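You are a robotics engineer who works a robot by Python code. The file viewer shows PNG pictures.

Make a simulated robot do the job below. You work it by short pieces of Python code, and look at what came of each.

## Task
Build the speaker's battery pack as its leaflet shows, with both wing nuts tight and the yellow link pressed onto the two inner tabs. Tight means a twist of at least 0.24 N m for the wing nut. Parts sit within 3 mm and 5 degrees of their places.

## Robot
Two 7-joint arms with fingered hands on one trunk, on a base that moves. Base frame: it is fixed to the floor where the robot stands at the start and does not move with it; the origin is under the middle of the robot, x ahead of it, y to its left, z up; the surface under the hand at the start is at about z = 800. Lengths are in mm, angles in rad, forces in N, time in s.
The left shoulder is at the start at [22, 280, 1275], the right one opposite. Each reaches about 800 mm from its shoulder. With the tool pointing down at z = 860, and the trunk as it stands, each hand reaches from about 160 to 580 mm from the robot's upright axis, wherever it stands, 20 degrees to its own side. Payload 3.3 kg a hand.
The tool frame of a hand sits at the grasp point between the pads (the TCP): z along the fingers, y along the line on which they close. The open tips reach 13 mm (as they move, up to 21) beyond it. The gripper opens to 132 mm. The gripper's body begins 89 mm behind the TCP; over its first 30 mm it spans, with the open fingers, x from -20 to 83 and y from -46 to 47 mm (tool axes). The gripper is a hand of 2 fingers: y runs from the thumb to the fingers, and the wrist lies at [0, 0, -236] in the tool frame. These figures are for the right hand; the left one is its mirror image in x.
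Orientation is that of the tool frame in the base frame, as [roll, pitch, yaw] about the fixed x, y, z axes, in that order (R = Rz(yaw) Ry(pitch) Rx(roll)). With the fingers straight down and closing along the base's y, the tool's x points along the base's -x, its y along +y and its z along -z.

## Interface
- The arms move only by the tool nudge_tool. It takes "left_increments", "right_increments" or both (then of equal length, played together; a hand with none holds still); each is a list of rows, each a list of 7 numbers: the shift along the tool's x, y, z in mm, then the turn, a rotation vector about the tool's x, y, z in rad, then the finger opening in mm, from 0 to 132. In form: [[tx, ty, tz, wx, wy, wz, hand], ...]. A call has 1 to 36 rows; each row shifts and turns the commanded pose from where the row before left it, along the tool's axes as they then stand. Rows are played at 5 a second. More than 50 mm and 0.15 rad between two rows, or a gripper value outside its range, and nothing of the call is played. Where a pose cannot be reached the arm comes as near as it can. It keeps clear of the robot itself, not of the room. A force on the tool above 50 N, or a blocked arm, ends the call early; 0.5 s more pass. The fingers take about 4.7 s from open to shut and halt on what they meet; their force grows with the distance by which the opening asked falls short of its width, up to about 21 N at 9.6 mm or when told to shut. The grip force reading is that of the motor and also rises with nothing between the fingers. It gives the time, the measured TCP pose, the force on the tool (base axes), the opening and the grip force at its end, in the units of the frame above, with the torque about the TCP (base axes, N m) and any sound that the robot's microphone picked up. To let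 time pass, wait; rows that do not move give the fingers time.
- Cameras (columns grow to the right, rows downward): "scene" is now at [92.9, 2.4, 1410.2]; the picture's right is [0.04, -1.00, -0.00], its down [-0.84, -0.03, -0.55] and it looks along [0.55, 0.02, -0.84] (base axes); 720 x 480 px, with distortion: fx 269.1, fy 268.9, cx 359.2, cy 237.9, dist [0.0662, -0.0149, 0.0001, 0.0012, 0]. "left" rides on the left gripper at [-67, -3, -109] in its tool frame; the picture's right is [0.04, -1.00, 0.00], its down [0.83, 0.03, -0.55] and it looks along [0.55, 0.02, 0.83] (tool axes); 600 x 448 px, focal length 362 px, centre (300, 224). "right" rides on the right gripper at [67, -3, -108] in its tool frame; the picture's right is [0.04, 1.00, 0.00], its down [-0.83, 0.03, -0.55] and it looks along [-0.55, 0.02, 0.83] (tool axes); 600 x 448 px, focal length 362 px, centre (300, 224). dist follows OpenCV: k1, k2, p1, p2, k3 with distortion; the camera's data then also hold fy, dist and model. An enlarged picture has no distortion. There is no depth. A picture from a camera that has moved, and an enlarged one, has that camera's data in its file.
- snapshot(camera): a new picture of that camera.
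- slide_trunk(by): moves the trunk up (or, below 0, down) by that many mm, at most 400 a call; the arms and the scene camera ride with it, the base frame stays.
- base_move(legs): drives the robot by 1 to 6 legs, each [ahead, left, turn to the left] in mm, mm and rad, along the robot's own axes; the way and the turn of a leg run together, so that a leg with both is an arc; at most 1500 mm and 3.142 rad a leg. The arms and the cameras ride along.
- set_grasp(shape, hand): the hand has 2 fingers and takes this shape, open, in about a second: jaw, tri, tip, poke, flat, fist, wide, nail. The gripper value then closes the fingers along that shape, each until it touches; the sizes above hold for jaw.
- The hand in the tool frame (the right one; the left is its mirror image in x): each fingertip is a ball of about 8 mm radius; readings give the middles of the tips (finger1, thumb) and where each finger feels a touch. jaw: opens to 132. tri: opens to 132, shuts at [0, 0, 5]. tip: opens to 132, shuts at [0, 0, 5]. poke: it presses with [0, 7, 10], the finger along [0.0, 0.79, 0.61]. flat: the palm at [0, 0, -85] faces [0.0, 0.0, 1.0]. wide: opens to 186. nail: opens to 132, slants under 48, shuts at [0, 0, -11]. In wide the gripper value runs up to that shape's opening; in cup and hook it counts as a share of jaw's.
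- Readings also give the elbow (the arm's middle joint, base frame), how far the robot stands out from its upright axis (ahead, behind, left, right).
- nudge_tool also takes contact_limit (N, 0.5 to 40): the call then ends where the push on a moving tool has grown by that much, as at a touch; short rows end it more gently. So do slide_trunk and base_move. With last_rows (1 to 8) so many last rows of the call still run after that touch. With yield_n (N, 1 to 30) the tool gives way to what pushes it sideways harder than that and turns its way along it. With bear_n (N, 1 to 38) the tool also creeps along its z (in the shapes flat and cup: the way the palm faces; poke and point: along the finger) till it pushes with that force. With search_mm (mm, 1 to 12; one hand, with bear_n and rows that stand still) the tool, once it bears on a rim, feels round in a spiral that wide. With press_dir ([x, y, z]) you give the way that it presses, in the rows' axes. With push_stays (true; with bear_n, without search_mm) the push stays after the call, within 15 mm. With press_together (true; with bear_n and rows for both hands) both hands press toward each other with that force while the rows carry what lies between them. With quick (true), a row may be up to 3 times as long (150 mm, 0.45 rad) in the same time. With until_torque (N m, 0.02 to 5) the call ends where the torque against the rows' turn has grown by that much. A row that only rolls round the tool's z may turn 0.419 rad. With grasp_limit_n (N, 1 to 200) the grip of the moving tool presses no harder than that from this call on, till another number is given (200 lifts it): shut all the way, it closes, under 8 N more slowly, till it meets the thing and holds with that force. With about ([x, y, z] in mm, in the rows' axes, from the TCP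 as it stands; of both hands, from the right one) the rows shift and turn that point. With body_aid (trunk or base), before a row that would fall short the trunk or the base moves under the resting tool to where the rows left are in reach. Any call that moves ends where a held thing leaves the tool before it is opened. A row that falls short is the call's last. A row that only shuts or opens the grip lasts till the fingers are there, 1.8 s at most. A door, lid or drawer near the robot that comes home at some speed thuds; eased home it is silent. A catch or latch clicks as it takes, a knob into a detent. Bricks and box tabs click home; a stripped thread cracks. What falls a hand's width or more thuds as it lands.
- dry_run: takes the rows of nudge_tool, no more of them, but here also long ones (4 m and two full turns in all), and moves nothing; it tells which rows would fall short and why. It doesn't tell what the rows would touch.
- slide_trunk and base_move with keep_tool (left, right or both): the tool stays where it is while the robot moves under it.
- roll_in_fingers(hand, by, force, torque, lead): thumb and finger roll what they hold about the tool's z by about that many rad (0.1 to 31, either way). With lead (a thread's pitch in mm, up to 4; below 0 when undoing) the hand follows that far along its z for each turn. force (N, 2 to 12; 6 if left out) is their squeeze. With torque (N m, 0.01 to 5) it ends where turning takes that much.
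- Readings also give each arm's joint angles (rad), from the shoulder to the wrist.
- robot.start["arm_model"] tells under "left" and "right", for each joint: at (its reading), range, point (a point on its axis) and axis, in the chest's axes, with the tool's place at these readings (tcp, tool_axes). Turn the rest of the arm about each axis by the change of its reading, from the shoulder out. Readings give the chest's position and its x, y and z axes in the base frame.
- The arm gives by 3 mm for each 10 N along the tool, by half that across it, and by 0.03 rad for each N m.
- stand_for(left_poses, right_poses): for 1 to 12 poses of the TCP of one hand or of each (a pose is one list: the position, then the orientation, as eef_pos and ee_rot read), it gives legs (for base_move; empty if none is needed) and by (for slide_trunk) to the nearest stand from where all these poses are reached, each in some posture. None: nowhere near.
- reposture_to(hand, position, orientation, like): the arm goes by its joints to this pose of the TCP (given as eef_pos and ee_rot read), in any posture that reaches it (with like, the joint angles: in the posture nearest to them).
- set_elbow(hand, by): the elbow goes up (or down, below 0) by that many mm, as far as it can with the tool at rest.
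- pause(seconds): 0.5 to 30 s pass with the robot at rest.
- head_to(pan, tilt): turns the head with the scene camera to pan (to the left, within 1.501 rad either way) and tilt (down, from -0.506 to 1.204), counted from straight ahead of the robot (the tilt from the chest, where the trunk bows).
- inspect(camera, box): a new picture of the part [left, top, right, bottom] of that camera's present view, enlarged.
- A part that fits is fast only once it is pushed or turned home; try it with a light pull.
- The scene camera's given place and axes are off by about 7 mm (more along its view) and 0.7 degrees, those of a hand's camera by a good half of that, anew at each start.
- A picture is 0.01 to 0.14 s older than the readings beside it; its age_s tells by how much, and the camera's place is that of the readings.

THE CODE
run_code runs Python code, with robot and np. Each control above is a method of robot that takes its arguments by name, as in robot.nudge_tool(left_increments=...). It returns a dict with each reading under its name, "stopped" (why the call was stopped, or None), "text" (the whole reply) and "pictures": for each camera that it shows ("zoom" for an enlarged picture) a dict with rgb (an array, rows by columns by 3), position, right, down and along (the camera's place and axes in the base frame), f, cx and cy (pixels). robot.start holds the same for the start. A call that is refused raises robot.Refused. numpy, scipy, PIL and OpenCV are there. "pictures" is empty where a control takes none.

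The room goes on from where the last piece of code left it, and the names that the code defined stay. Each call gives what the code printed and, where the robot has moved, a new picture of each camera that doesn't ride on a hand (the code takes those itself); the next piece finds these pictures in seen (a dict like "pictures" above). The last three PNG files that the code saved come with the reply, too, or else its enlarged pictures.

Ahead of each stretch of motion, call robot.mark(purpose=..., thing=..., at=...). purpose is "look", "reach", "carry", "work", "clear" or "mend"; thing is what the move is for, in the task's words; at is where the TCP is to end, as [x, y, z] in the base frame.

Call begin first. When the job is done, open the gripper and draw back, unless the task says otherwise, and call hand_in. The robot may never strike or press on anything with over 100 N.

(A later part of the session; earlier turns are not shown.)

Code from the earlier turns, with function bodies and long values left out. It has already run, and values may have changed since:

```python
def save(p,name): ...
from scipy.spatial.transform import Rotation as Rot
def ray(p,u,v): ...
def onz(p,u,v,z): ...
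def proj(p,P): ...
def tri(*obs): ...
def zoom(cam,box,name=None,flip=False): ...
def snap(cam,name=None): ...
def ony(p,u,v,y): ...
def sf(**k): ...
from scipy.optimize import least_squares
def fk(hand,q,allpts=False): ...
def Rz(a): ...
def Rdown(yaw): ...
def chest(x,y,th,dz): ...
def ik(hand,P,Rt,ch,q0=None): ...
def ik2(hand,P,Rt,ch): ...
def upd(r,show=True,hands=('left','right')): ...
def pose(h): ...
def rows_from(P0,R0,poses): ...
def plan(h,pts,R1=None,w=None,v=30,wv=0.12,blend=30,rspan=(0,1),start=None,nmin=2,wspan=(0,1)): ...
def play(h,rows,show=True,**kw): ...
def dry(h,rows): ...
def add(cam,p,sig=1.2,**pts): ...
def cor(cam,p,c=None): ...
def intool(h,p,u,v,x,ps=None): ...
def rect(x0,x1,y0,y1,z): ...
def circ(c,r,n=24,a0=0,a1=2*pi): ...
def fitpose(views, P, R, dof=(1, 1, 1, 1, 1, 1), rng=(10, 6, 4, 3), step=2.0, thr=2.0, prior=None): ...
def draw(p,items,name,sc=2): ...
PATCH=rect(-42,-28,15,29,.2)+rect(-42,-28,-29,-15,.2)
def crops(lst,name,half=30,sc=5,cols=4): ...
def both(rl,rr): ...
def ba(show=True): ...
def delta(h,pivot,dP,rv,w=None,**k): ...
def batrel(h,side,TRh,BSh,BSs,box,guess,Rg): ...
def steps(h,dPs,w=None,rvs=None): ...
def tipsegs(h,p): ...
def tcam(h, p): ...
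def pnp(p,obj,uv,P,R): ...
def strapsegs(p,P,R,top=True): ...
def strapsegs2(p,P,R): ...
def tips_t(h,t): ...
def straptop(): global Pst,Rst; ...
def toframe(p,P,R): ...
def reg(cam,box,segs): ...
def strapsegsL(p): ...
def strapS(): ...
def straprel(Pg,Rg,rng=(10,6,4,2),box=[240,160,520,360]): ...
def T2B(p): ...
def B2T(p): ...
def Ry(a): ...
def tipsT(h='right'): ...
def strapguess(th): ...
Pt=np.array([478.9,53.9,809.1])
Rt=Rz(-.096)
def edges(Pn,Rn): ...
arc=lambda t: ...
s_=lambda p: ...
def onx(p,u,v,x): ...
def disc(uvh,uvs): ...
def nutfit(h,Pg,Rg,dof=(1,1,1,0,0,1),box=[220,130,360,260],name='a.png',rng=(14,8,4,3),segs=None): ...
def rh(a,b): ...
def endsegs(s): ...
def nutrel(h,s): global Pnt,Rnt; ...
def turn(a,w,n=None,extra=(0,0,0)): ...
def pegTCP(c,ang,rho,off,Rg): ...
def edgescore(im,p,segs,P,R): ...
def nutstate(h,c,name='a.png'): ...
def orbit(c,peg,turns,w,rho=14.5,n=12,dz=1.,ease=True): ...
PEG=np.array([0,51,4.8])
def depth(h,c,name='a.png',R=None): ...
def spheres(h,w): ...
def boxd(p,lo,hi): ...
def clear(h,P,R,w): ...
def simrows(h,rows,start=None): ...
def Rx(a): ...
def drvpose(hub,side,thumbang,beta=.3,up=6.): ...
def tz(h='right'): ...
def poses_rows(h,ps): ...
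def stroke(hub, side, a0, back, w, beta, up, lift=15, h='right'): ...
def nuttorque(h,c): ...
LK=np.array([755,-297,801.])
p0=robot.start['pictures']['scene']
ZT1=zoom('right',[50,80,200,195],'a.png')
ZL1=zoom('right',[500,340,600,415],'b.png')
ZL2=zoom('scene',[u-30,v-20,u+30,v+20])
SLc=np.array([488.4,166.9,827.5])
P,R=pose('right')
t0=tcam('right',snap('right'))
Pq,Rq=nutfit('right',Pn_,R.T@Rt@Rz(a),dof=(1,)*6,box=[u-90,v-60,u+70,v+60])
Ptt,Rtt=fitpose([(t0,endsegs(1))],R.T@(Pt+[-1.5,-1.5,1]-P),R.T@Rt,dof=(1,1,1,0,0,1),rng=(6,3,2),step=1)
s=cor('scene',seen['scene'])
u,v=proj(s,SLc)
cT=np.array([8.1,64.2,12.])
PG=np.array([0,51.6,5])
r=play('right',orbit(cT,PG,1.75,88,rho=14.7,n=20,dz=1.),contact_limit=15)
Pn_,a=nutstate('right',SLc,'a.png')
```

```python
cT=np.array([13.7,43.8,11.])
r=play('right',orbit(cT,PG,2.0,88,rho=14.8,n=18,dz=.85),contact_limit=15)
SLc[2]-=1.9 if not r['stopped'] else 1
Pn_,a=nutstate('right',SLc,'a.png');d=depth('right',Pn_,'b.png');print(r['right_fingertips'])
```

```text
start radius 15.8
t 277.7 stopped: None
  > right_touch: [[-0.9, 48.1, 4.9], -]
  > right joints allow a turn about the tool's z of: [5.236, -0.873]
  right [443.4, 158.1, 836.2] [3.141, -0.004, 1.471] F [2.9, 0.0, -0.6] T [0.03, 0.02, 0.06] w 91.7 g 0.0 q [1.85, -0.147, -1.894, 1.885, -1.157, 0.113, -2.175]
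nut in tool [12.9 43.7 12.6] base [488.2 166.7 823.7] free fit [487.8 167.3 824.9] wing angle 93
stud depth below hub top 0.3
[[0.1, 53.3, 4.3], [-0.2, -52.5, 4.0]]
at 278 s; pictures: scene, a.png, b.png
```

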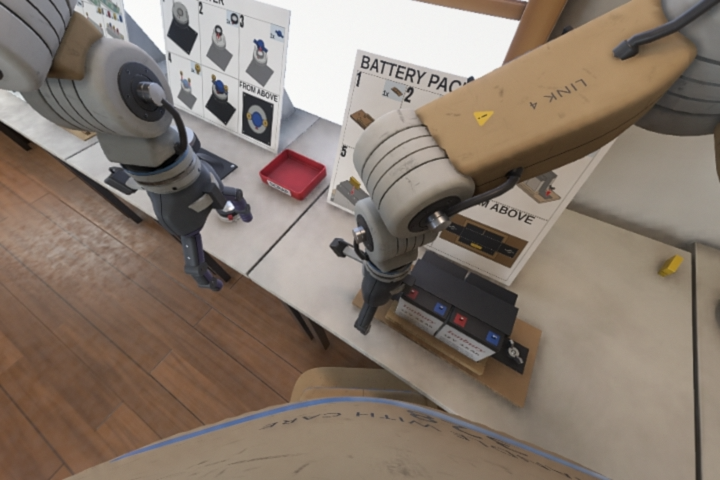

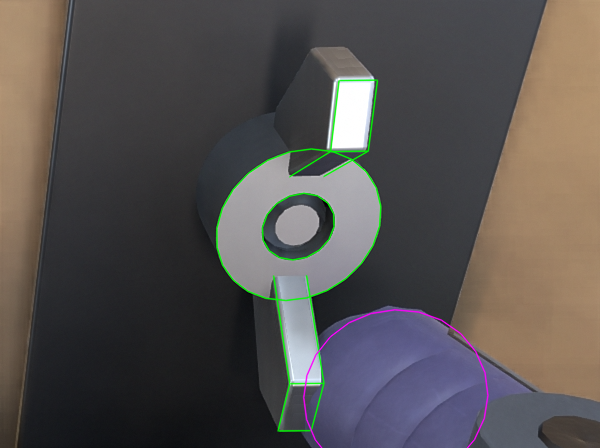

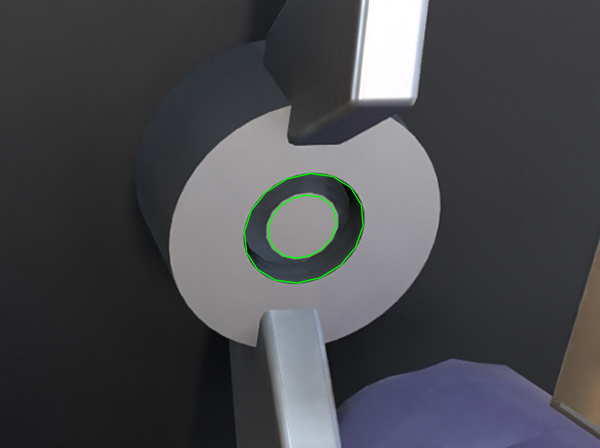

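```python
s=cor('scene',seen['scene']);u,v=proj(s,LK+[0,0,12]);ZL3=zoom('scene',[u-36,v-24,u+36,v+24],'b.png');save(ZL2,'a.png')
u,v=proj(s,[690,40,905]);z=zoom('scene',[425,190,545,290],'c.png')
```

```text
at 278 s; pictures: b.png, a.png, c.png
```

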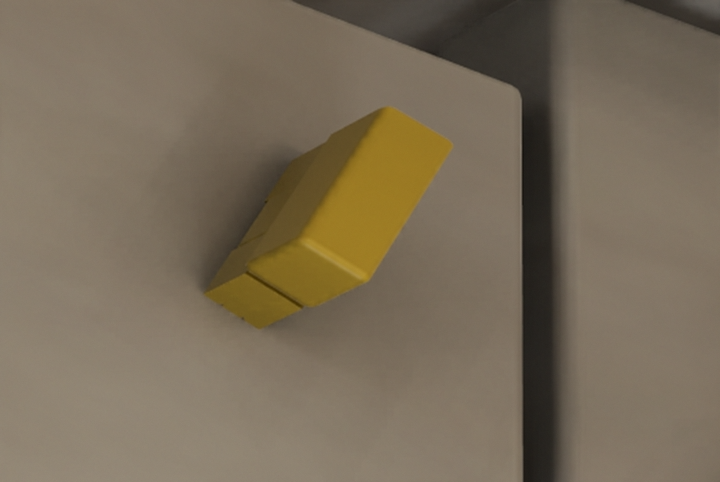

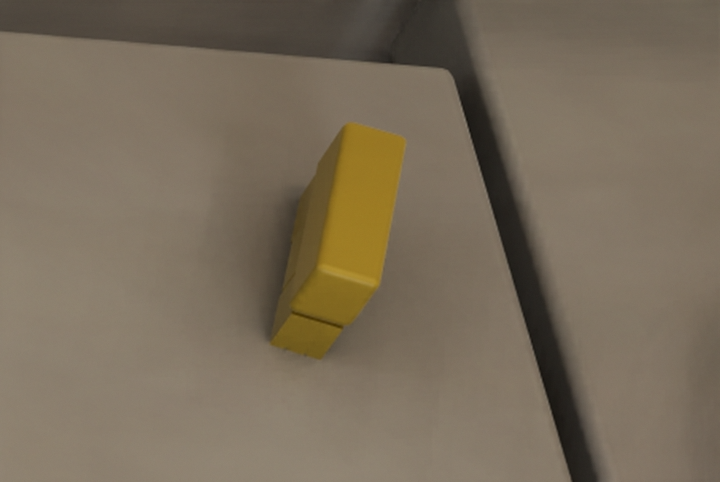

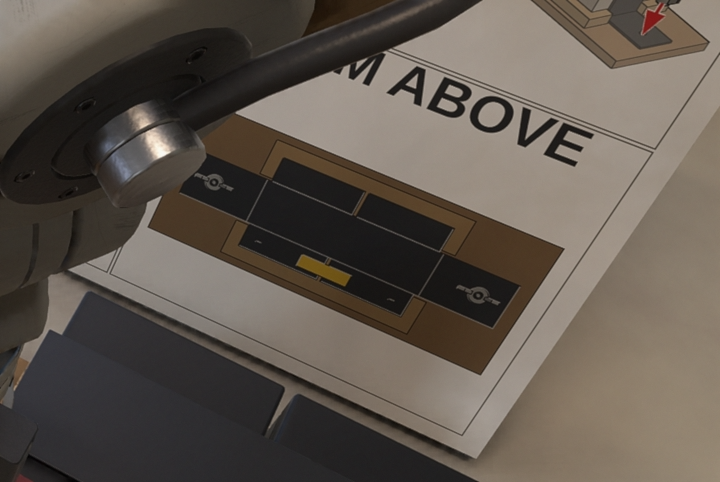

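```python
obs=[(cor('scene',ZL2),{(1,1,1):(346,122),(1,-1,1):(408,137),(-1,-1,1):(381,284),(-1,1,1):(317,265),(-1,1,0):(270,345),(-1,-1,0):(320,359)}),
(cor('scene',ZL3),{(1,1,1):(385,105),(1,-1,1):(455,143),(-1,-1,1):(369,281),(-1,1,1):(301,238),(-1,1,0):(205,293),(-1,-1,0):(260,329)}),
(cor('right',ZL1),{(-1,1,1):(257,231),(-1,-1,1):(220,268),(1,1,1):(453,273),(1,-1,1):(413,309),(-1,1,0):(191,132),(-1,-1,0):(158,163),(1,1,0):(381,174)})]
def f(x):
    res=[]
    for i,(p,o) in enumerate(obs):
        for (a,b,c),uv in o.items():
            X=np.array([x[6+2*i],x[7+2*i],799.])+Rz(x[0])@[a*(x[1] if c else x[4])/2,b*(x[2] if c else x[5])/2,c*x[3]]
            res+=list(proj(p,X)-uv)
    return res
so=least_squares(f,[-.45,42,12,22,42,10]+[755,-297]*3);print(so.x,np.std(so.fun))
```

```text
[  -0.398   42.652   11.436   21.38    43.383    9.578  760.096 -293.482  760.981 -293.151  760.852 -292.494] 1.0015653318882973
at 278 s; pictures: none, as the robot has not moved
```

```python
LK=np.array([760.7,-293.,800.]);P,R=pose('right')
HL=np.array([LK[0],LK[1],858.])
rr=plan('right',[P+[4,2,20],P+[8,0,122],[545,-140,958],HL+[-15,10,40],HL],Rdown(-.40),w=32,v=42,wv=.14,blend=45,rspan=(.2,.92),wspan=(.3,.85))
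simrows('right',rr);dry('right',rr)
SLc=np.array([488.3,166.9,823.7]);Pa,Ra=drvpose(SLc,1,np.radians(-22),.33,5.5);Ha=Pa-Ra@[0,0,23]
rl=plan('left',[Ha-Ra@[0,0,45]+[-10,25,0],Ha],Ra,w=14,v=20,wv=.12,blend=40,wspan=(0,.7),nmin=18)
simrows('left',rl);print(len(rl))
```

```text
clearance (np.float64(12.0), 'mid') [12.0, 12.8, 15.6, 20.9, 30.8, 30.5, 24.2, 26.2, 30.0, 30.4, 48.7, 77.1, 106.1, 134.0, 166.8, 204.2, 244.1, 285.1, 315.9, 323.0, 325.0]
21 rows; dry: right hand would fall short: row 11 (row 11: joint 3, 4 at its end (1 is at the shoulder); short by 19.0 mm and 0.07 rad; another posture of the arm reaches the last pose; with body_aid the robot looks for a place from which the rows are in reach)
right fingertips at the last pose, as now bent (base frame): [[738.0, -343.0, 851.0], [780.0, -244.0, 852.0]]
clearance (np.float64(32.4), 'dist') [252.6, 244.0, 230.3, 216.1, 200.1, 183.5, 167.4, 151.8, 136.7, 122.1, 107.9, 94.1, 80.4, 66.9, 54.3, 42.7, 35.4, 32.4]
18
at 278 s; pictures: scene
```

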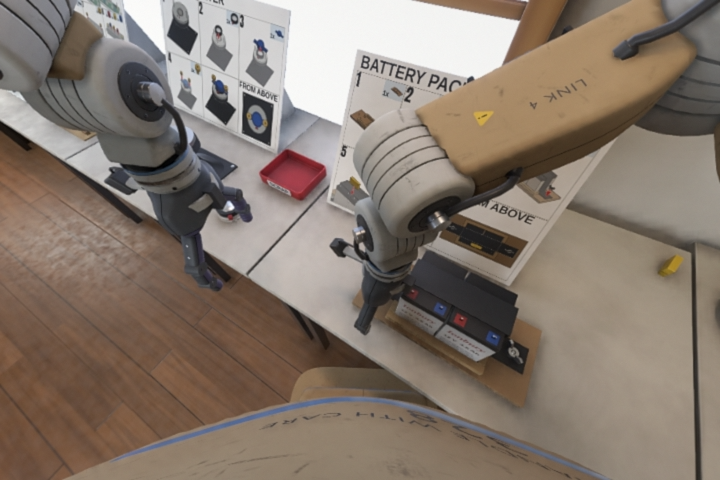

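```python
s=cor('scene',seen['scene']);print(tri((s,633,116),(cor('scene',p0),395,87)))
TR,_=tri((s,633,116),(cor('scene',p0),395,87))
def leafd(X):
    a=np.array([595,-46,801.]);u=np.array([35,381,0.]);v=TR-a
    c=np.clip(np.linalg.lstsq(np.c_[u,v],X-a,rcond=None)[0],0,1);return np.linalg.norm(a+c[0]*u+c[1]*v-X)
def leafclear(h,rows,start=None):
    P,R=start or pose(h);o=[]
    for x in rows:
        P=P+R@x[:3];R=R@Rot.from_rotvec(x[3:6]).as_matrix()
        o.append(round(min(leafd(P+R@np.array(c))-rad for c,rad,n in spheres(h,x[6])+[((0,0,-170),50,'w'),((0,0,-240),65,'w')])))
    print('leaflet',o);return min(o)
rr=plan('right',[P+[4,2,20],P+[15,0,122],[550,10,956],[600,-140,930],HL+[-20,15,35],HL],Rdown(-.40),w=32,v=42,wv=.14,blend=60,rspan=(.25,.95),wspan=(.3,.85))
simrows('right',rr);dd=dry('right',rr);m=leafclear('right',rr)
if 'every row' in dd['text'] and m>30:
    robot.mark(purpose='reach',thing='yellow link',at=list(HL))
    r=play('right',rr);RL2=snap('right','a.png')
    dry('left',rl);leafclear('left',rl)
```

```text
(array([ 743.386,  -54.185, 1063.243]), [0.18, 0.18])
clearance (np.float64(11.9), 'mid') [11.9, 12.9, 15.0, 16.9, 28.6, 24.1, 24.7, 28.2, 26.4, 25.9, 28.1, 43.7, 71.4, 100.7, 131.4, 166.3, 203.4, 241.6, 279.8, 311.5, 321.6, 325.0]
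22 rows; dry: every row is in reach
right fingertips at the last pose, as now bent (base frame): [[739.0, -343.0, 851.0], [780.0, -244.0, 852.0]]
leaflet [114, 120, 133, 143, 138, 123, 106, 91, 78, 66, 63, 69, 54, 58, 78, 81, 99, 126, 155, 170, 175, 177]
t 283.4 stopped: None
  > right joints allow a turn about the tool's z of: [5.236, -0.873]
  right [759.6, -294.5, 855.1] [-3.138, 0.003, -0.397] F [0.0, 0.1, 0.1] T [-0.06, -0.01, 0.01] w 31.0 g 0.0 q [2.079, 1.058, -2.414, 1.257, -1.227, 0.346, -2.159]
18 rows; dry: every row is in reach
left fingertips at the last pose, as now bent (base frame): [[437.0, 201.0, 844.0], [543.0, 148.0, 858.0]]
leaflet [228, 223, 213, 205, 199, 192, 185, 179, 172, 164, 157, 151, 143, 134, 125, 117, 111, 109]
at 283 s; pictures: scene, a.png
```

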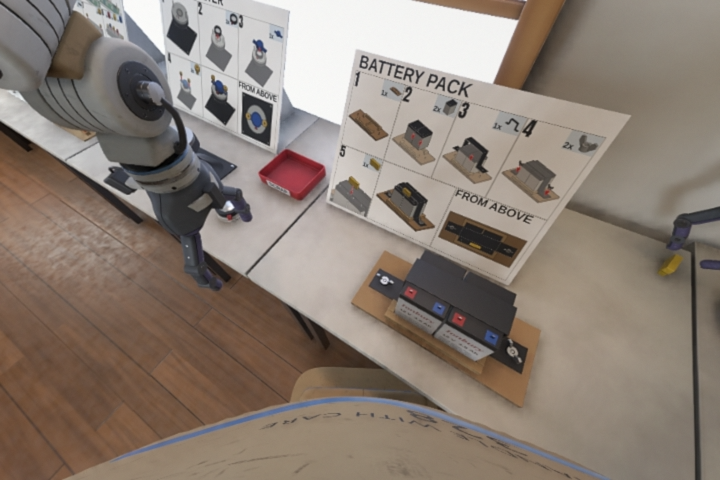

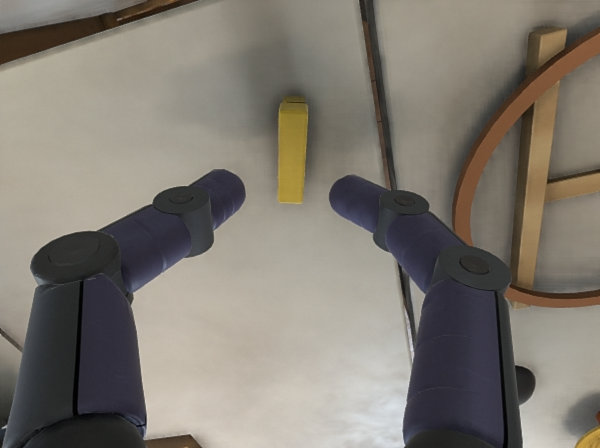

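```python
rl=plan('left',[Ha-Ra@[0,0,45]+[-10,25,0],Ha],Ra,w=14,v=20,wv=.12,blend=40,wspan=(0,.7),nmin=18)
robot.mark(purpose='reach',thing='wing nut',at=list(Ha))
r=play('left',rl,grasp_limit_n=200)
Pn_,a=nutstate('left',SLc,'a.png');print(r['left_fingertips']);snap('left','b.png')
```

```text
t 287.4 stopped: None
  > left joints allow a turn about the tool's z of: [2.618, -4.014]
  left [489.3, 177.7, 855.8] [-3.018, -0.305, -2.071] F [-1.7, 0.5, -0.3] T [0.01, -0.01, 0.0] w 13.8 g 0.0 q [1.827, -0.012, -1.941, 1.616, -0.878, 0.34, -0.763]
nut in tool [-0.9  0.9 33.9] base [487.7 167.9 823.4] free fit [487.5 166.8 821.6] wing angle 105
[[0.0, 14.4, 5.3], [-0.8, -15.2, 4.2]]
at 287 s; pictures: scene, a.png, b.png
```

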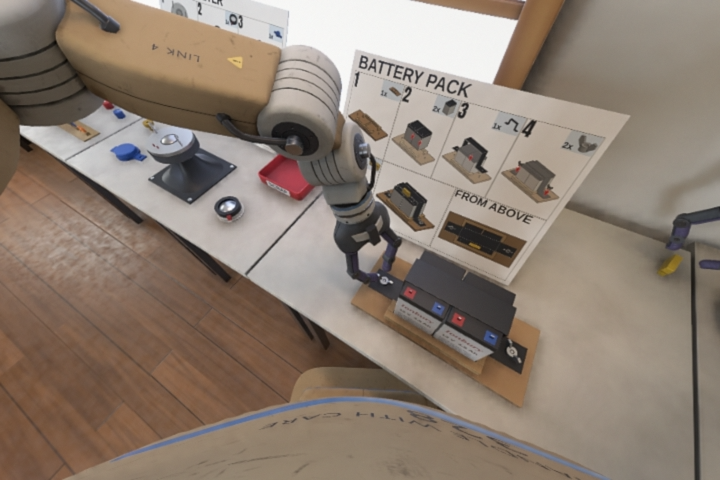

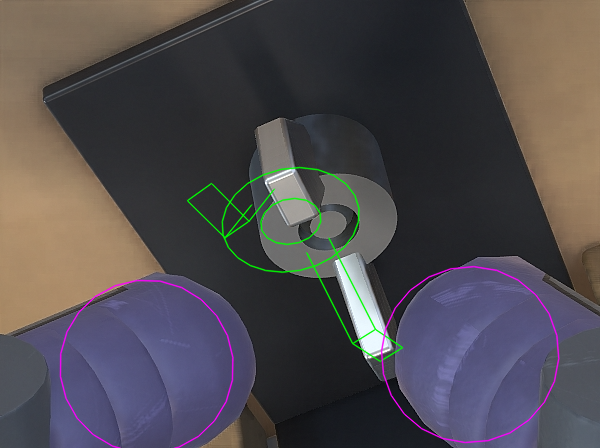

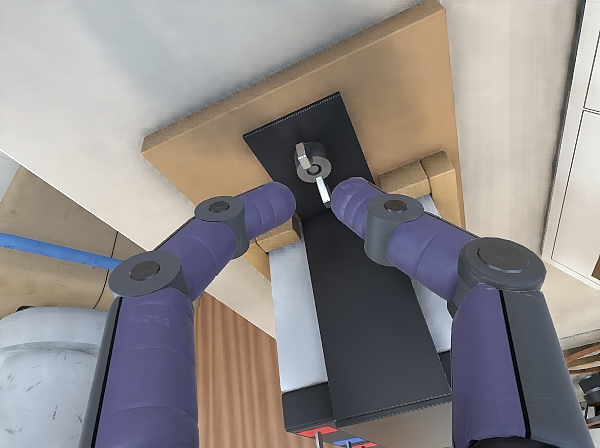

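```python
P,R=pose('left');Pn_,a=nutstate('left',P+R@[-.2,-2.8,33.9],'a.png')
t0=tcam('left',snap('left'));u,v=proj(t0,Pn_)
Pq,Rq=nutfit('left',Pn_,R.T@Rt@Rz(a),box=[u-75,v-56,u+75,v+56],name='c.png')
Ptt,Rtt=fitpose([(t0,endsegs(1))],Pn_-R.T@Rt@[0,115,12.3],R.T@Rt,dof=(1,1,1,0,0,1),rng=(5,3,2),step=1);print(Ptt+Rtt@[0,115,12.3])
draw(t0,[(endsegs(1),Ptt,Rtt)],'b.png',1)
```

```text
nut in tool [ 0.  -3.3 33.9] base [491.  165.4 824.1] free fit [491.4 166.6 825.4] wing angle 90
fit [-0.9  -3.17 32.07] [3.138 0.328 2.758] n 147 med 0.48
fit [ 97.05 -42.41  83.08] [-2.813  0.004 -1.955] n 302 med 0.32
[-0.125 -2.938 34.348]
at 287 s; pictures: a.png, c.png, b.png
```

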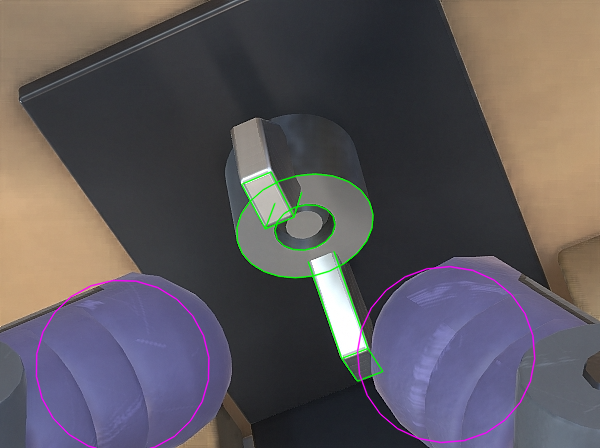

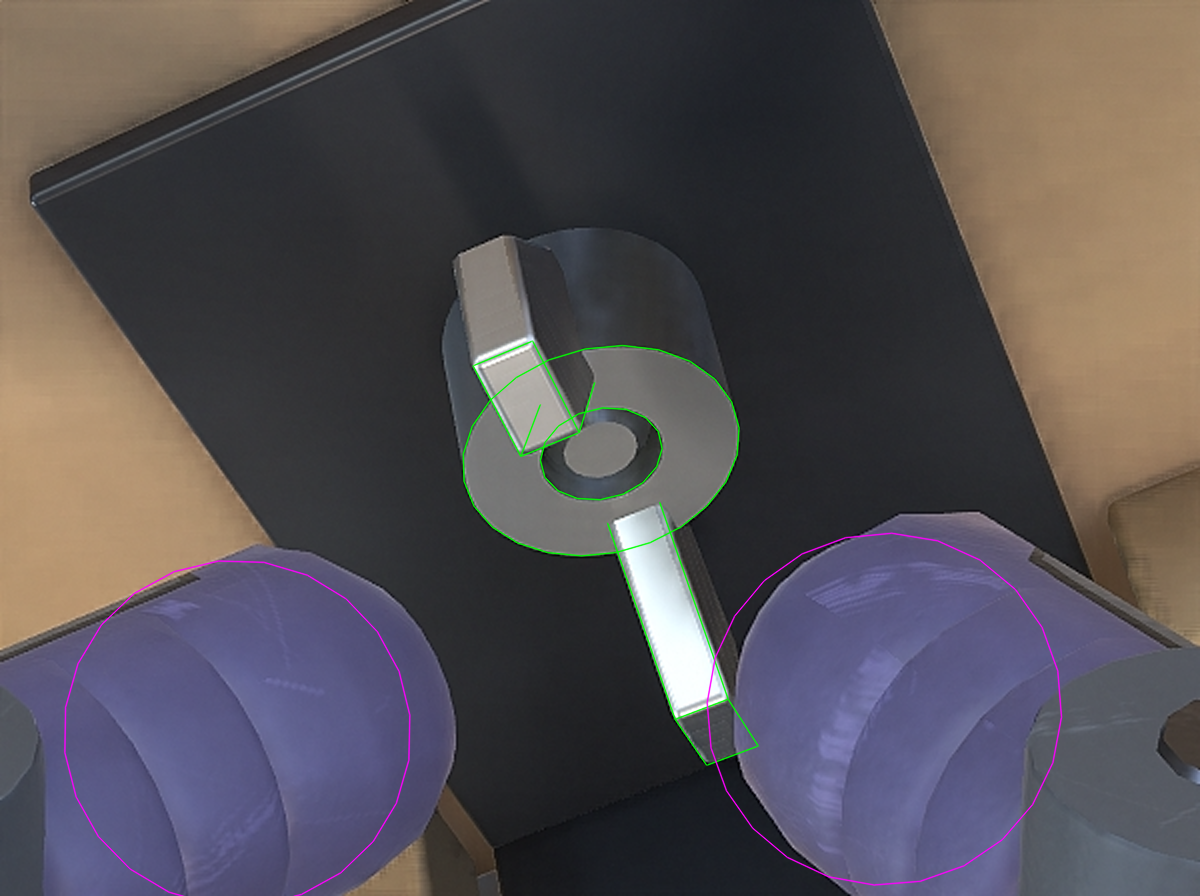

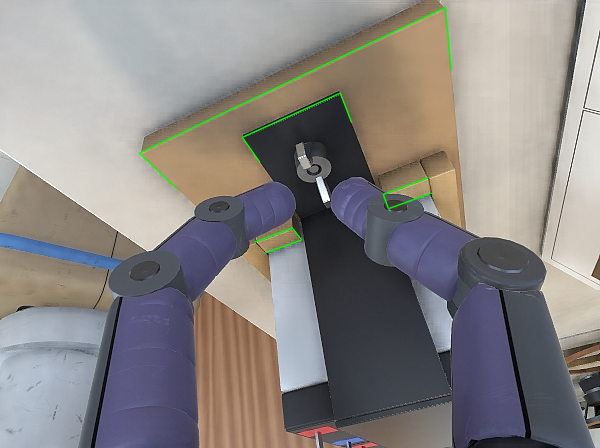

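```python
P,R=pose('left')
rows=[[-.1,-.6,6,0,0,0,14],[-.1,-.6,9,0,0,0,14],[0,0,6,0,0,.05,14],[0,0,2,0,0,.12,14]]+[[0,0,0,0,0,a,14] for a in [.15,.15]+[.09]*22]
simrows('left',rows);dd=dry('left',rows);leafclear('left',rows)
if 'every row' in dd['text']:
    robot.mark(purpose='work',thing='wing nut',at=list(P+R@[0,-1.2,23]))
    r=play('left',rows,until_torque=.32)
    print(tz('left'),r['left_fingertips'])
    z=zoom('left',[235,135,385,247],'a.png');snap('left','b.png')
```

```text
clearance (np.float64(1.9), 'mid') [30.1, 23.0, 18.5, 16.0, 14.5, 12.4, 9.7, 7.5, 5.8, 4.4, 3.3, 2.6, 2.1, 1.9, 2.1, 2.6, 3.4, 4.6, 6.0, 7.8, 10.0, 12.8, 14.1, 14.9, 15.8, 16.8, 17.8, 18.9]
28 rows; dry: every row is in reach
left fingertips at the last pose, as now bent (base frame): [[502.0, 171.0, 829.0], [474.0, 166.0, 831.0]]
leaflet [108, 104, 102, 103, 105, 101, 99, 97, 95, 94, 93, 93, 94, 94, 96, 97, 99, 102, 105, 106, 104, 103, 101, 99, 98, 97, 96, 95]
t 292.9 stopped: stopped in row 20 (left hand): the torque grew by the amount asked; the commanded pose is now the measured one
  > left_touch: [[-4.5, 14.1, 8.6], [5.6, -11.6, 3.6]]
  > left joints allow a turn about the tool's z of: [0.873, -5.585]
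  > stopped in row 20 (left hand): the torque grew by the amount asked; the commanded pose is now the measured one
  left [489.9, 169.9, 834.4] [-2.836, 0.141, 2.604] F [1.4, -0.9, 1.8] T [0.0, 0.14, 0.23] w 14.6 g 0.1 q [1.944, -0.129, -2.225, 1.62, -0.517, 0.4, -2.257]
(array([ 0.039,  0.043, -0.263]), array([-1.9, -0.5, -1.5])) [[0.1, 15.7, 6.0], [0.1, -15.4, 5.1]]
at 293 s; pictures: scene, a.png, b.png
```

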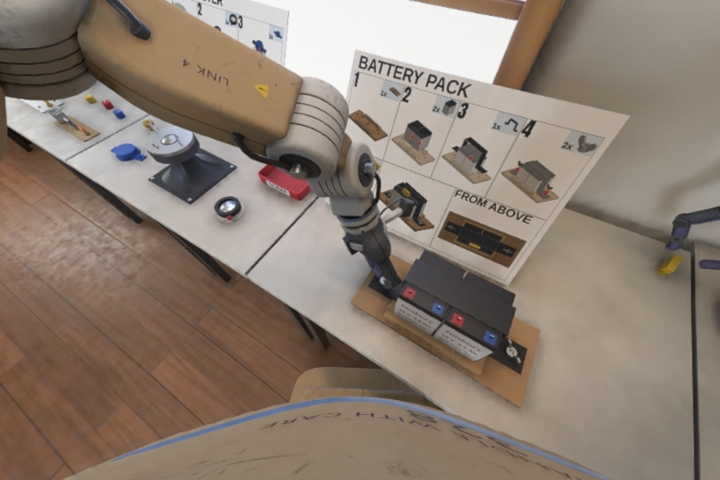

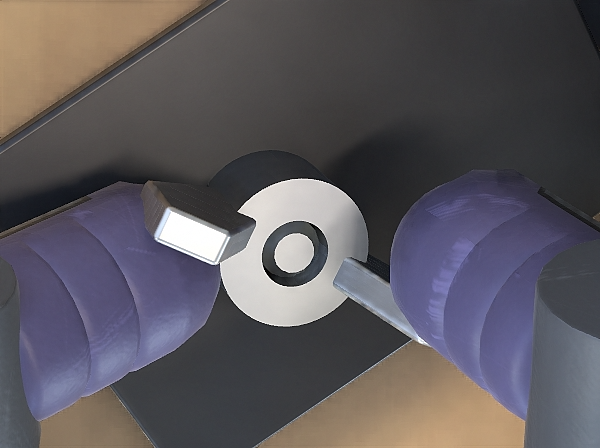

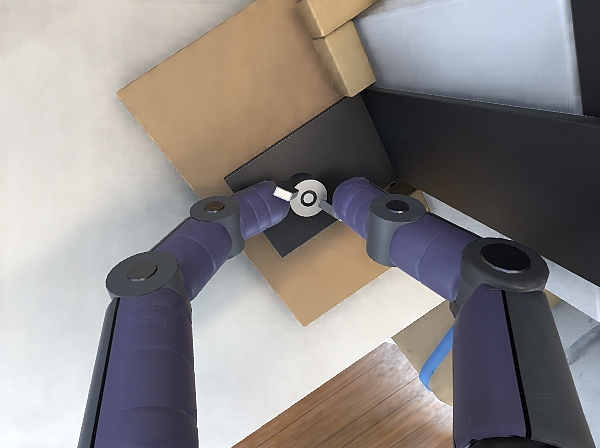

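```python
r=play('left',[[0,0,0,0,0,a,14] for a in [.04,.04,0,0]])
print(tz('left'),nuttorque('left',np.array([489.5,167,823.6])),r['left_fingertips'])
z=zoom('left',[235,135,385,247],'a.png')
```

```text
t 294.1 stopped: None
  > left_mean force: [2.02, -0.79, 0.82]
  > left_touch: [[-4.2, 13.5, 6.9], [5.7, -12.8, 4.4]]
  > right_mean force: [0.14, 0.08, -0.08]
  > left joints allow a turn about the tool's z of: [0.698, -5.76]
  left [489.9, 170.1, 834.7] [-2.847, 0.162, 2.532] F [1.5, -2.7, 0.3] T [0.0, 0.15, 0.3] w 14.3 g 0.1 q [1.927, -0.117, -2.201, 1.616, -0.552, 0.393, -2.349]
(array([ 0.036,  0.028, -0.332]), array([-2.8, -1.3,  0.5])) 0.293422 [[0.1, 15.7, 6.0], [0.1, -15.4, 5.1]]
at 294 s; pictures: scene, a.png
```

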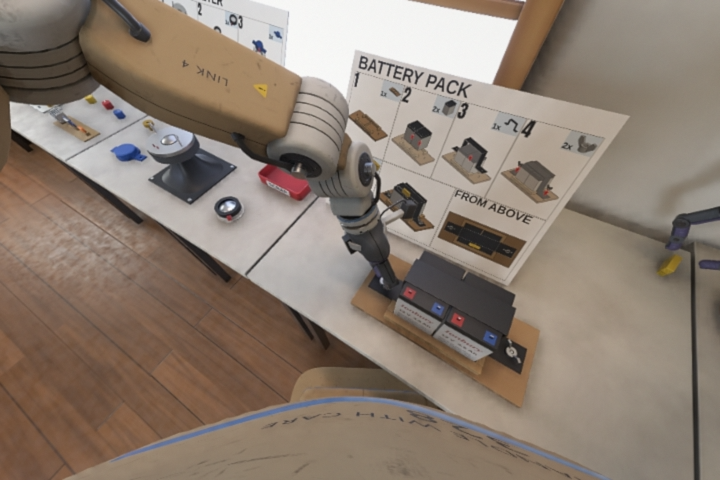

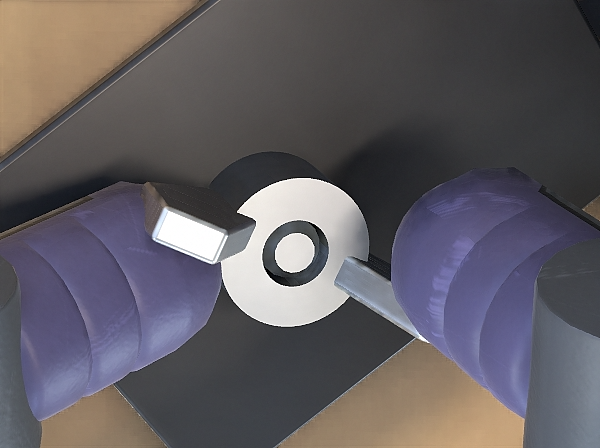

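```python
cL=np.array([489.5,167,823.6])
r=play('left',[[0,0,0,0,0,a,14] for a in [.04,.04,0,0]]);print(tz('left'),nuttorque('left',cL))
r=upd(robot.pause(seconds=.5),hands=('left',));print(tz('left'),nuttorque('left',cL))
z=zoom('left',[235,135,385,247],'a.png')
```

```text
t 294.9 stopped: None
  > left_mean force: [1.61, -1.51, 1.32]
  > left_touch: [[-5.0, 14.4, 6.5], [5.4, -13.8, 3.9]]
  > right_mean force: [-0.03, -0.19, 0.11]
  > left joints allow a turn about the tool's z of: [0.698, -5.76]
  left [490.1, 170.0, 834.5] [-2.862, 0.183, 2.454] F [2.0, -1.2, 1.7] T [0.02, 0.22, 0.4] w 14.4 g 0.1 q [1.936, -0.126, -2.215, 1.613, -0.536, 0.4, -2.421]
(array([ 0.049,  0.061, -0.45 ]), array([-2.6, -0. , -1.3])) 0.394264
t 295.4 stopped: None
  > left_mean force: [1.36, -0.93, 1.08]
  > left_touch: [[-4.4, 12.0, 7.0], [4.5, -12.6, 4.0]]
  > right_mean force: [-0.06, -0.19, 0.13]
  left [490.2, 170.1, 834.4] [-2.862, 0.183, 2.456] F [1.7, -1.3, 1.1] T [-0.01, 0.22, 0.4] w 14.0 g 0.2 q [1.936, -0.126, -2.215, 1.613, -0.536, 0.4, -2.419]
(array([ 0.072,  0.042, -0.449]), array([-2.3, -0.1, -0.7])) 0.39513300000000007
at 295 s; pictures: scene, a.png
```

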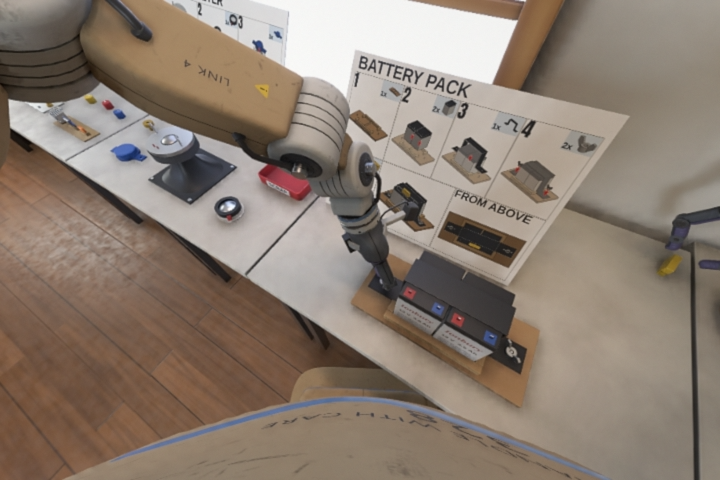

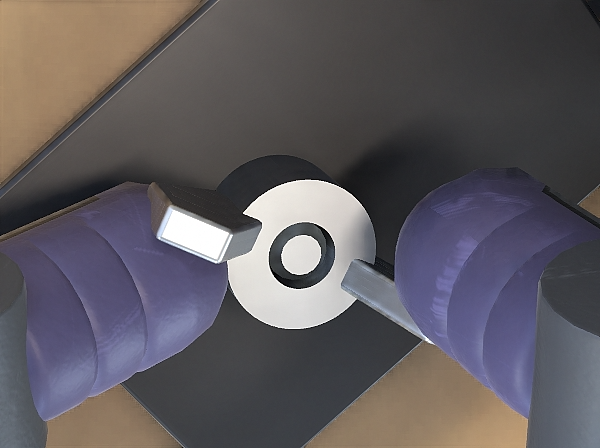

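```python
r1=[[0,0,-1,0,0,-.14,14],[0,0,-6,0,0,-.14,14],[0,0,-14,0,0,-.14,14]]
Pe,Re=simrows('left',r1);A=np.array([462,300,935.]);_,RA=drvpose(SLc,1,0.,.33,5.5)
rows=r1+plan('left',[Pe-Re@[0,0,25],A],RA,v=25,wv=.148,start=(Pe,Re))
simrows('left',rows);dd=dry('left',rows);m=leafclear('left',rows)
if 'every row' in dd['text'] and m>30:
    robot.mark(purpose='clear',thing='wing nut',at=list(A))
    r=play('left',rows);LL=snap('left','a.png')
def boxtop(L,W,z):
    c=[(L/2,W/2,z),(-L/2,W/2,z),(-L/2,-W/2,z),(L/2,-W/2,z)];return [(c[i],c[(i+1)%4]) for i in range(4)]
t=tcam('right',zoom('right',[195,80,385,222],'b.png'))
s=cor('scene',snap('scene'));u,v=proj(s,T2B([-35,0,103]));ZT3=zoom('scene',[u-45,v-30,u+45,v+30],'c.png')
```

```text
clearance (np.float64(6.9), 'mid') [7.2, 6.9, 10.0]
clearance (np.float64(6.9), 'mid') [7.2, 6.9, 10.0, 10.8, 13.5, 22.8, 34.8, 45.6, 57.3, 69.6, 82.4, 95.8, 109.4, 122.5, 134.8, 147.2, 155.2, 158.5]
18 rows; dry: every row is in reach
left fingertips at the last pose, as now bent (base frame): [[446.0, 300.0, 929.0], [478.0, 297.0, 930.0]]
leaflet [105, 103, 106, 107, 109, 113, 119, 126, 134, 143, 152, 160, 164, 168, 172, 176, 179, 180]
t 299.7 stopped: None
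  > left joints allow a turn about the tool's z of: [2.618, -3.665]
  left [462.4, 299.6, 933.9] [-3.131, -0.328, -1.69] F [0.1, 0.4, -0.4] T [0.01, 0.0, -0.02] w 14.6 g 0.0 q [1.976, 0.394, -1.841, 1.827, -1.07, 0.482, -0.576]
at 300 s; pictures: scene, a.png, b.png, c.png
```

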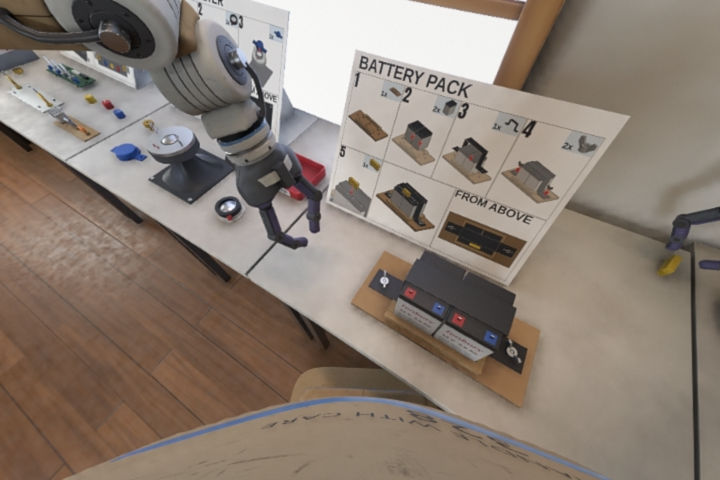

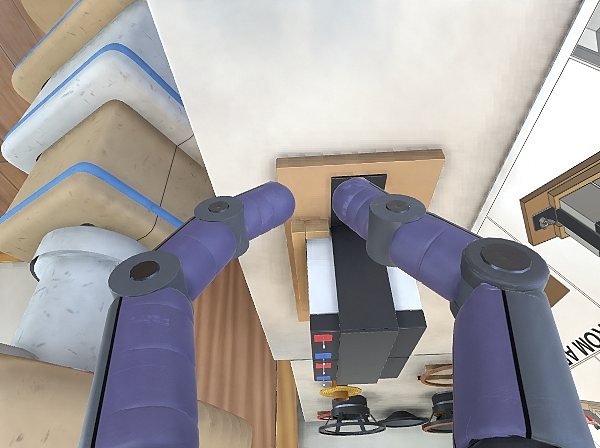

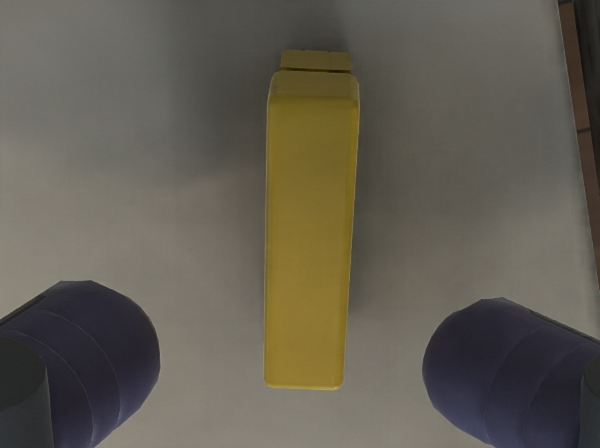

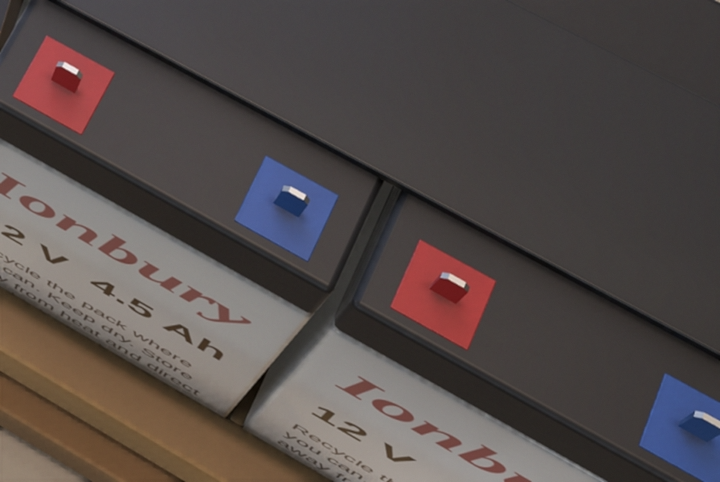

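```python
print(PATCH)
P,R=pose('right')
LT=boxtop(44,12,21.3)
Plk,Rlk=fitpose([(t,LT)],R.T@(LK-P),R.T@Rz(-.4),dof=(1,1,0,0,0,1),rng=(14,8,4),step=1,thr=1.5)
print(Plk,P+R@Plk,Rot.from_matrix(R@Rlk).as_euler('xyz'))
draw(t,[(LT+[((22,-5,0),(22,5,0)),((22,-6,10),(22,6,10))],Plk,Rlk),tips_t('right',t)],'a.png',1)
c=cor('scene',ZT3);zt=910.3
pb=np.array([onz(c,u,v,zt) for u,v in[(267,156),(339,194),(308,261),(234,222)]]);pr=np.array([onz(c,u,v,zt) for u,v in[(420,239),(496,279),(468,349),(390,307)]])
print('scene',B2T(pb.mean(0)),B2T(pr.mean(0)),np.linalg.norm(pb-np.roll(pb,1,0),axis=1),pb.mean(0),pr.mean(0))
c=cor('right',ZT1)
pb=np.array([onz(c,u,v,zt+1) for u,v in[(181,18),(327,18),(362,164),(223,163)]]);pr=np.array([onz(c,u,v,zt+1) for u,v in[(267,303),(398,303),(427,418),(302,419)]])
print('hand',B2T(pb.mean(0)),B2T(pr.mean(0)),np.linalg.norm(pb-np.roll(pb,1,0),axis=1),pb.mean(0),pr.mean(0))
ZT4=zoom('left',[275,322,375,397],'b.png',flip=True)
u,v=proj(s,[690,290,880]);z=zoom('scene',[325,150,415,222],'c.png')
```

```text
[((-42, 15, 0.2), (-28, 15, 0.2)), ((-28, 15, 0.2), (-28, 29, 0.2)), ((-28, 29, 0.2), (-42, 29, 0.2)), ((-42, 29, 0.2), (-42, 15, 0.2)), ((-42, -29, 0.2), (-28, -29, 0.2)), ((-28, -29, 0.2), (-28, -15, 0.2)), ((-28, -15, 0.2), (-42, -15, 0.2)), ((-42, -15, 0.2), (-42, -29, 0.2))]
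fit [ 0.79  0.16 55.  ] [ 3.14   0.003 -0.001] n 108 med 0.72
[ 0.792  0.161 55.001] [ 760.15  -294.61   799.997] [ 0.    -0.    -0.396]
scene [-34.302  14.078 101.2  ] [-34.181 -15.157 101.2  ] [14.379 13.781 14.221 13.93 ] [446.105  71.201 910.3  ] [443.424  42.089 910.3  ]
hand [-35.809  13.521 102.2  ] [-35.809 -15.645 102.2  ] [14.044 13.968 14.148 14.042] [444.552  70.791 911.3  ] [441.756  41.759 911.3  ]
at 300 s; pictures: a.png, b.png, c.png
```

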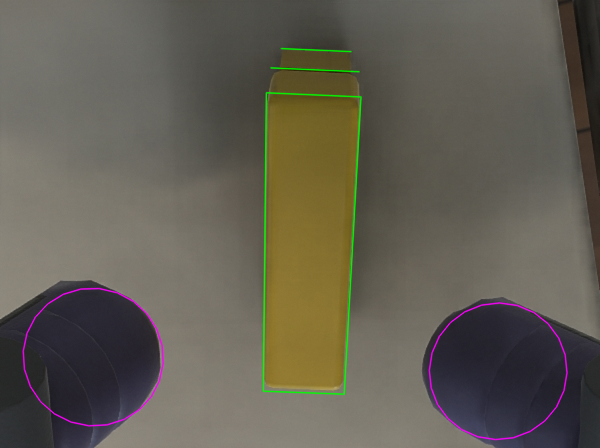

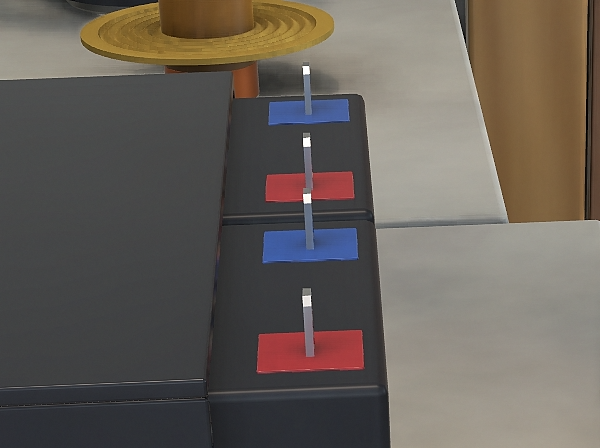

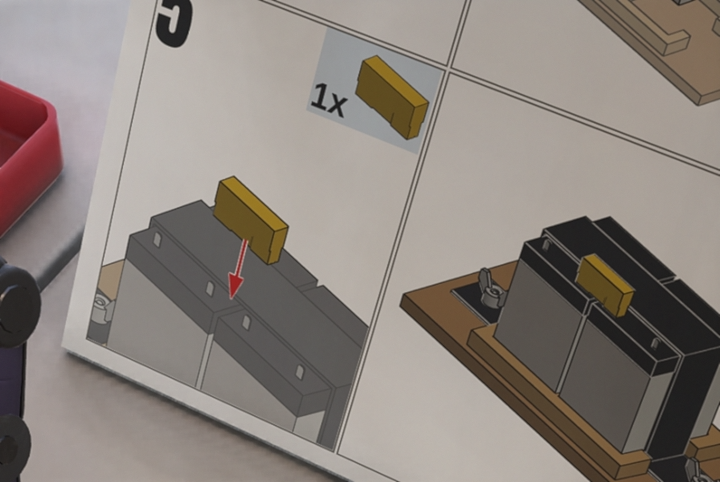

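```python
P,R=pose('right');G=P+R@[.7,1.0,34]
robot.mark(purpose='reach',thing='yellow link',at=list(G))
rows=[[.35,.5,6,0,0,0,26],[.35,.5,11,0,0,0,21],[0,0,11,0,0,0,21],[0,0,6,0,0,0,21]]
r=play('right',rows)
def linkfit(Pg,Rg,dof=(1,1,1,0,0,1),box=[185,115,395,285],name='a.png',rng=(12,7,4,3)):
    t=tcam('right',zoom('right',box));Pl,Rl=fitpose([(t,LM)],Pg,Rg,dof=dof,rng=rng,step=.7,thr=1.5)
    draw(t,[(LM,Pl,Rl),tips_t('right',t)],name,2);return Pl,Rl
LM=[((-20,sy*5.95,20.6),(20,sy*5.95,20.6)) for sy in(1,-1)]+[((-21.7,-4.5,21),(-21.7,4.5,21))]*2+[((22,-4.5,0),(22,4.5,0))]*2+[((22,sy*5,1),(22,sy*5,8)) for sy in(1,-1)]
Plk,Rlk=linkfit(Plk-[.7,1,34],Rlk);print(r['right_fingertips'])
```

```text
t 300.9 stopped: None
  > right_touch: [[0.0, 6.1, 6.0], -]
  > right joints allow a turn about the tool's z of: [5.236, -0.873]
  right [761.2, -292.5, 827.1] [-3.139, 0.0, -0.4] F [-1.4, -1.0, 19.2] T [-0.14, 0.04, 0.01] w 21.4 g 0.0 q [1.923, 1.072, -2.258, 1.203, -1.232, 0.284, -2.194]
fit [-2.95 -0.89 26.19] [ 3.14   0.003 -0.001] n 116 med 0.14
[[0.0, 8.8, 0.6], [0.6, -19.4, 5.3]]
at 301 s; pictures: scene, a.png
```

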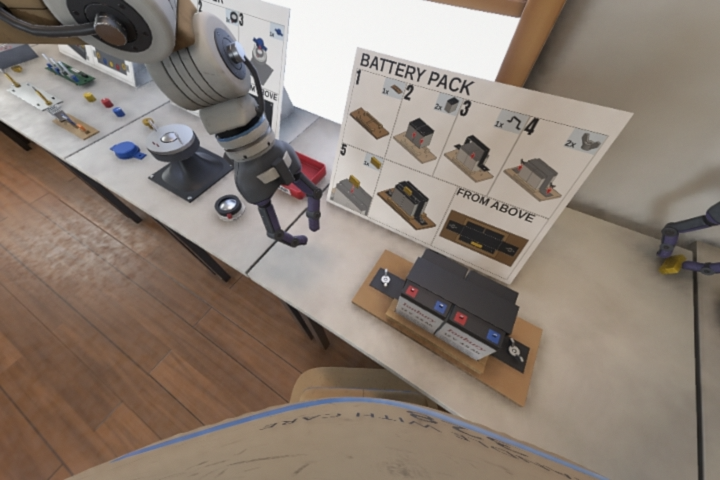

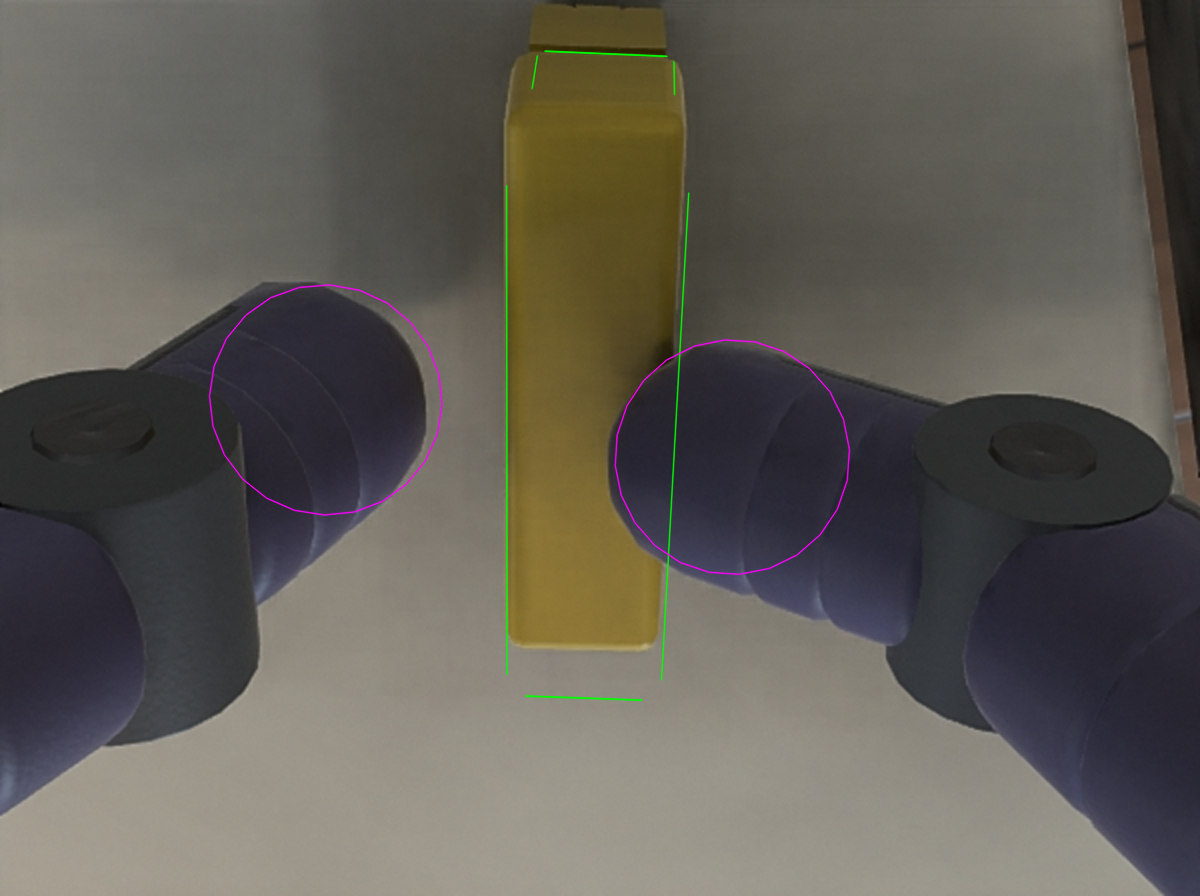

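```python
P,R=pose('right');robot.mark(purpose='mend',thing='yellow link',at=list(P+R@[0,-7,-12]))
rows=[[0,-1.5,-2.5,0,0,0,21],[0,-2.2,-2.6,0,0,0,21],[0,-2.4,-2.6,0,0,0,21],[0,-2.2,-2.6,0,0,0,21],[0,-.7,-3,0,0,0,21],[0,2,-5,0,0,0,21]]
r=play('right',rows);print(r['right_fingertips'])
P,R=pose('right');Plk,Rlk=linkfit(R.T@(np.array([760.15,-294.6,800])-P),Rlk,box=[185,90,395,260])
```

```text
t 302.8 stopped: None
  > right joints allow a turn about the tool's z of: [5.236, -0.873]
  right [763.2, -287.8, 839.0] [-3.137, 0.003, -0.398] F [-0.3, 0.9, -0.1] T [-0.03, 0.01, 0.03] w 21.1 g 0.1 q [1.957, 1.068, -2.251, 1.22, -1.269, 0.284, -2.185]
[[0.1, 18.8, 5.8], [0.6, -19.4, 5.3]]
fit [-1.74  7.47 45.1 ] [3.14  0.003 0.029] n 84 med 0.91
at 303 s; pictures: scene, a.png
```

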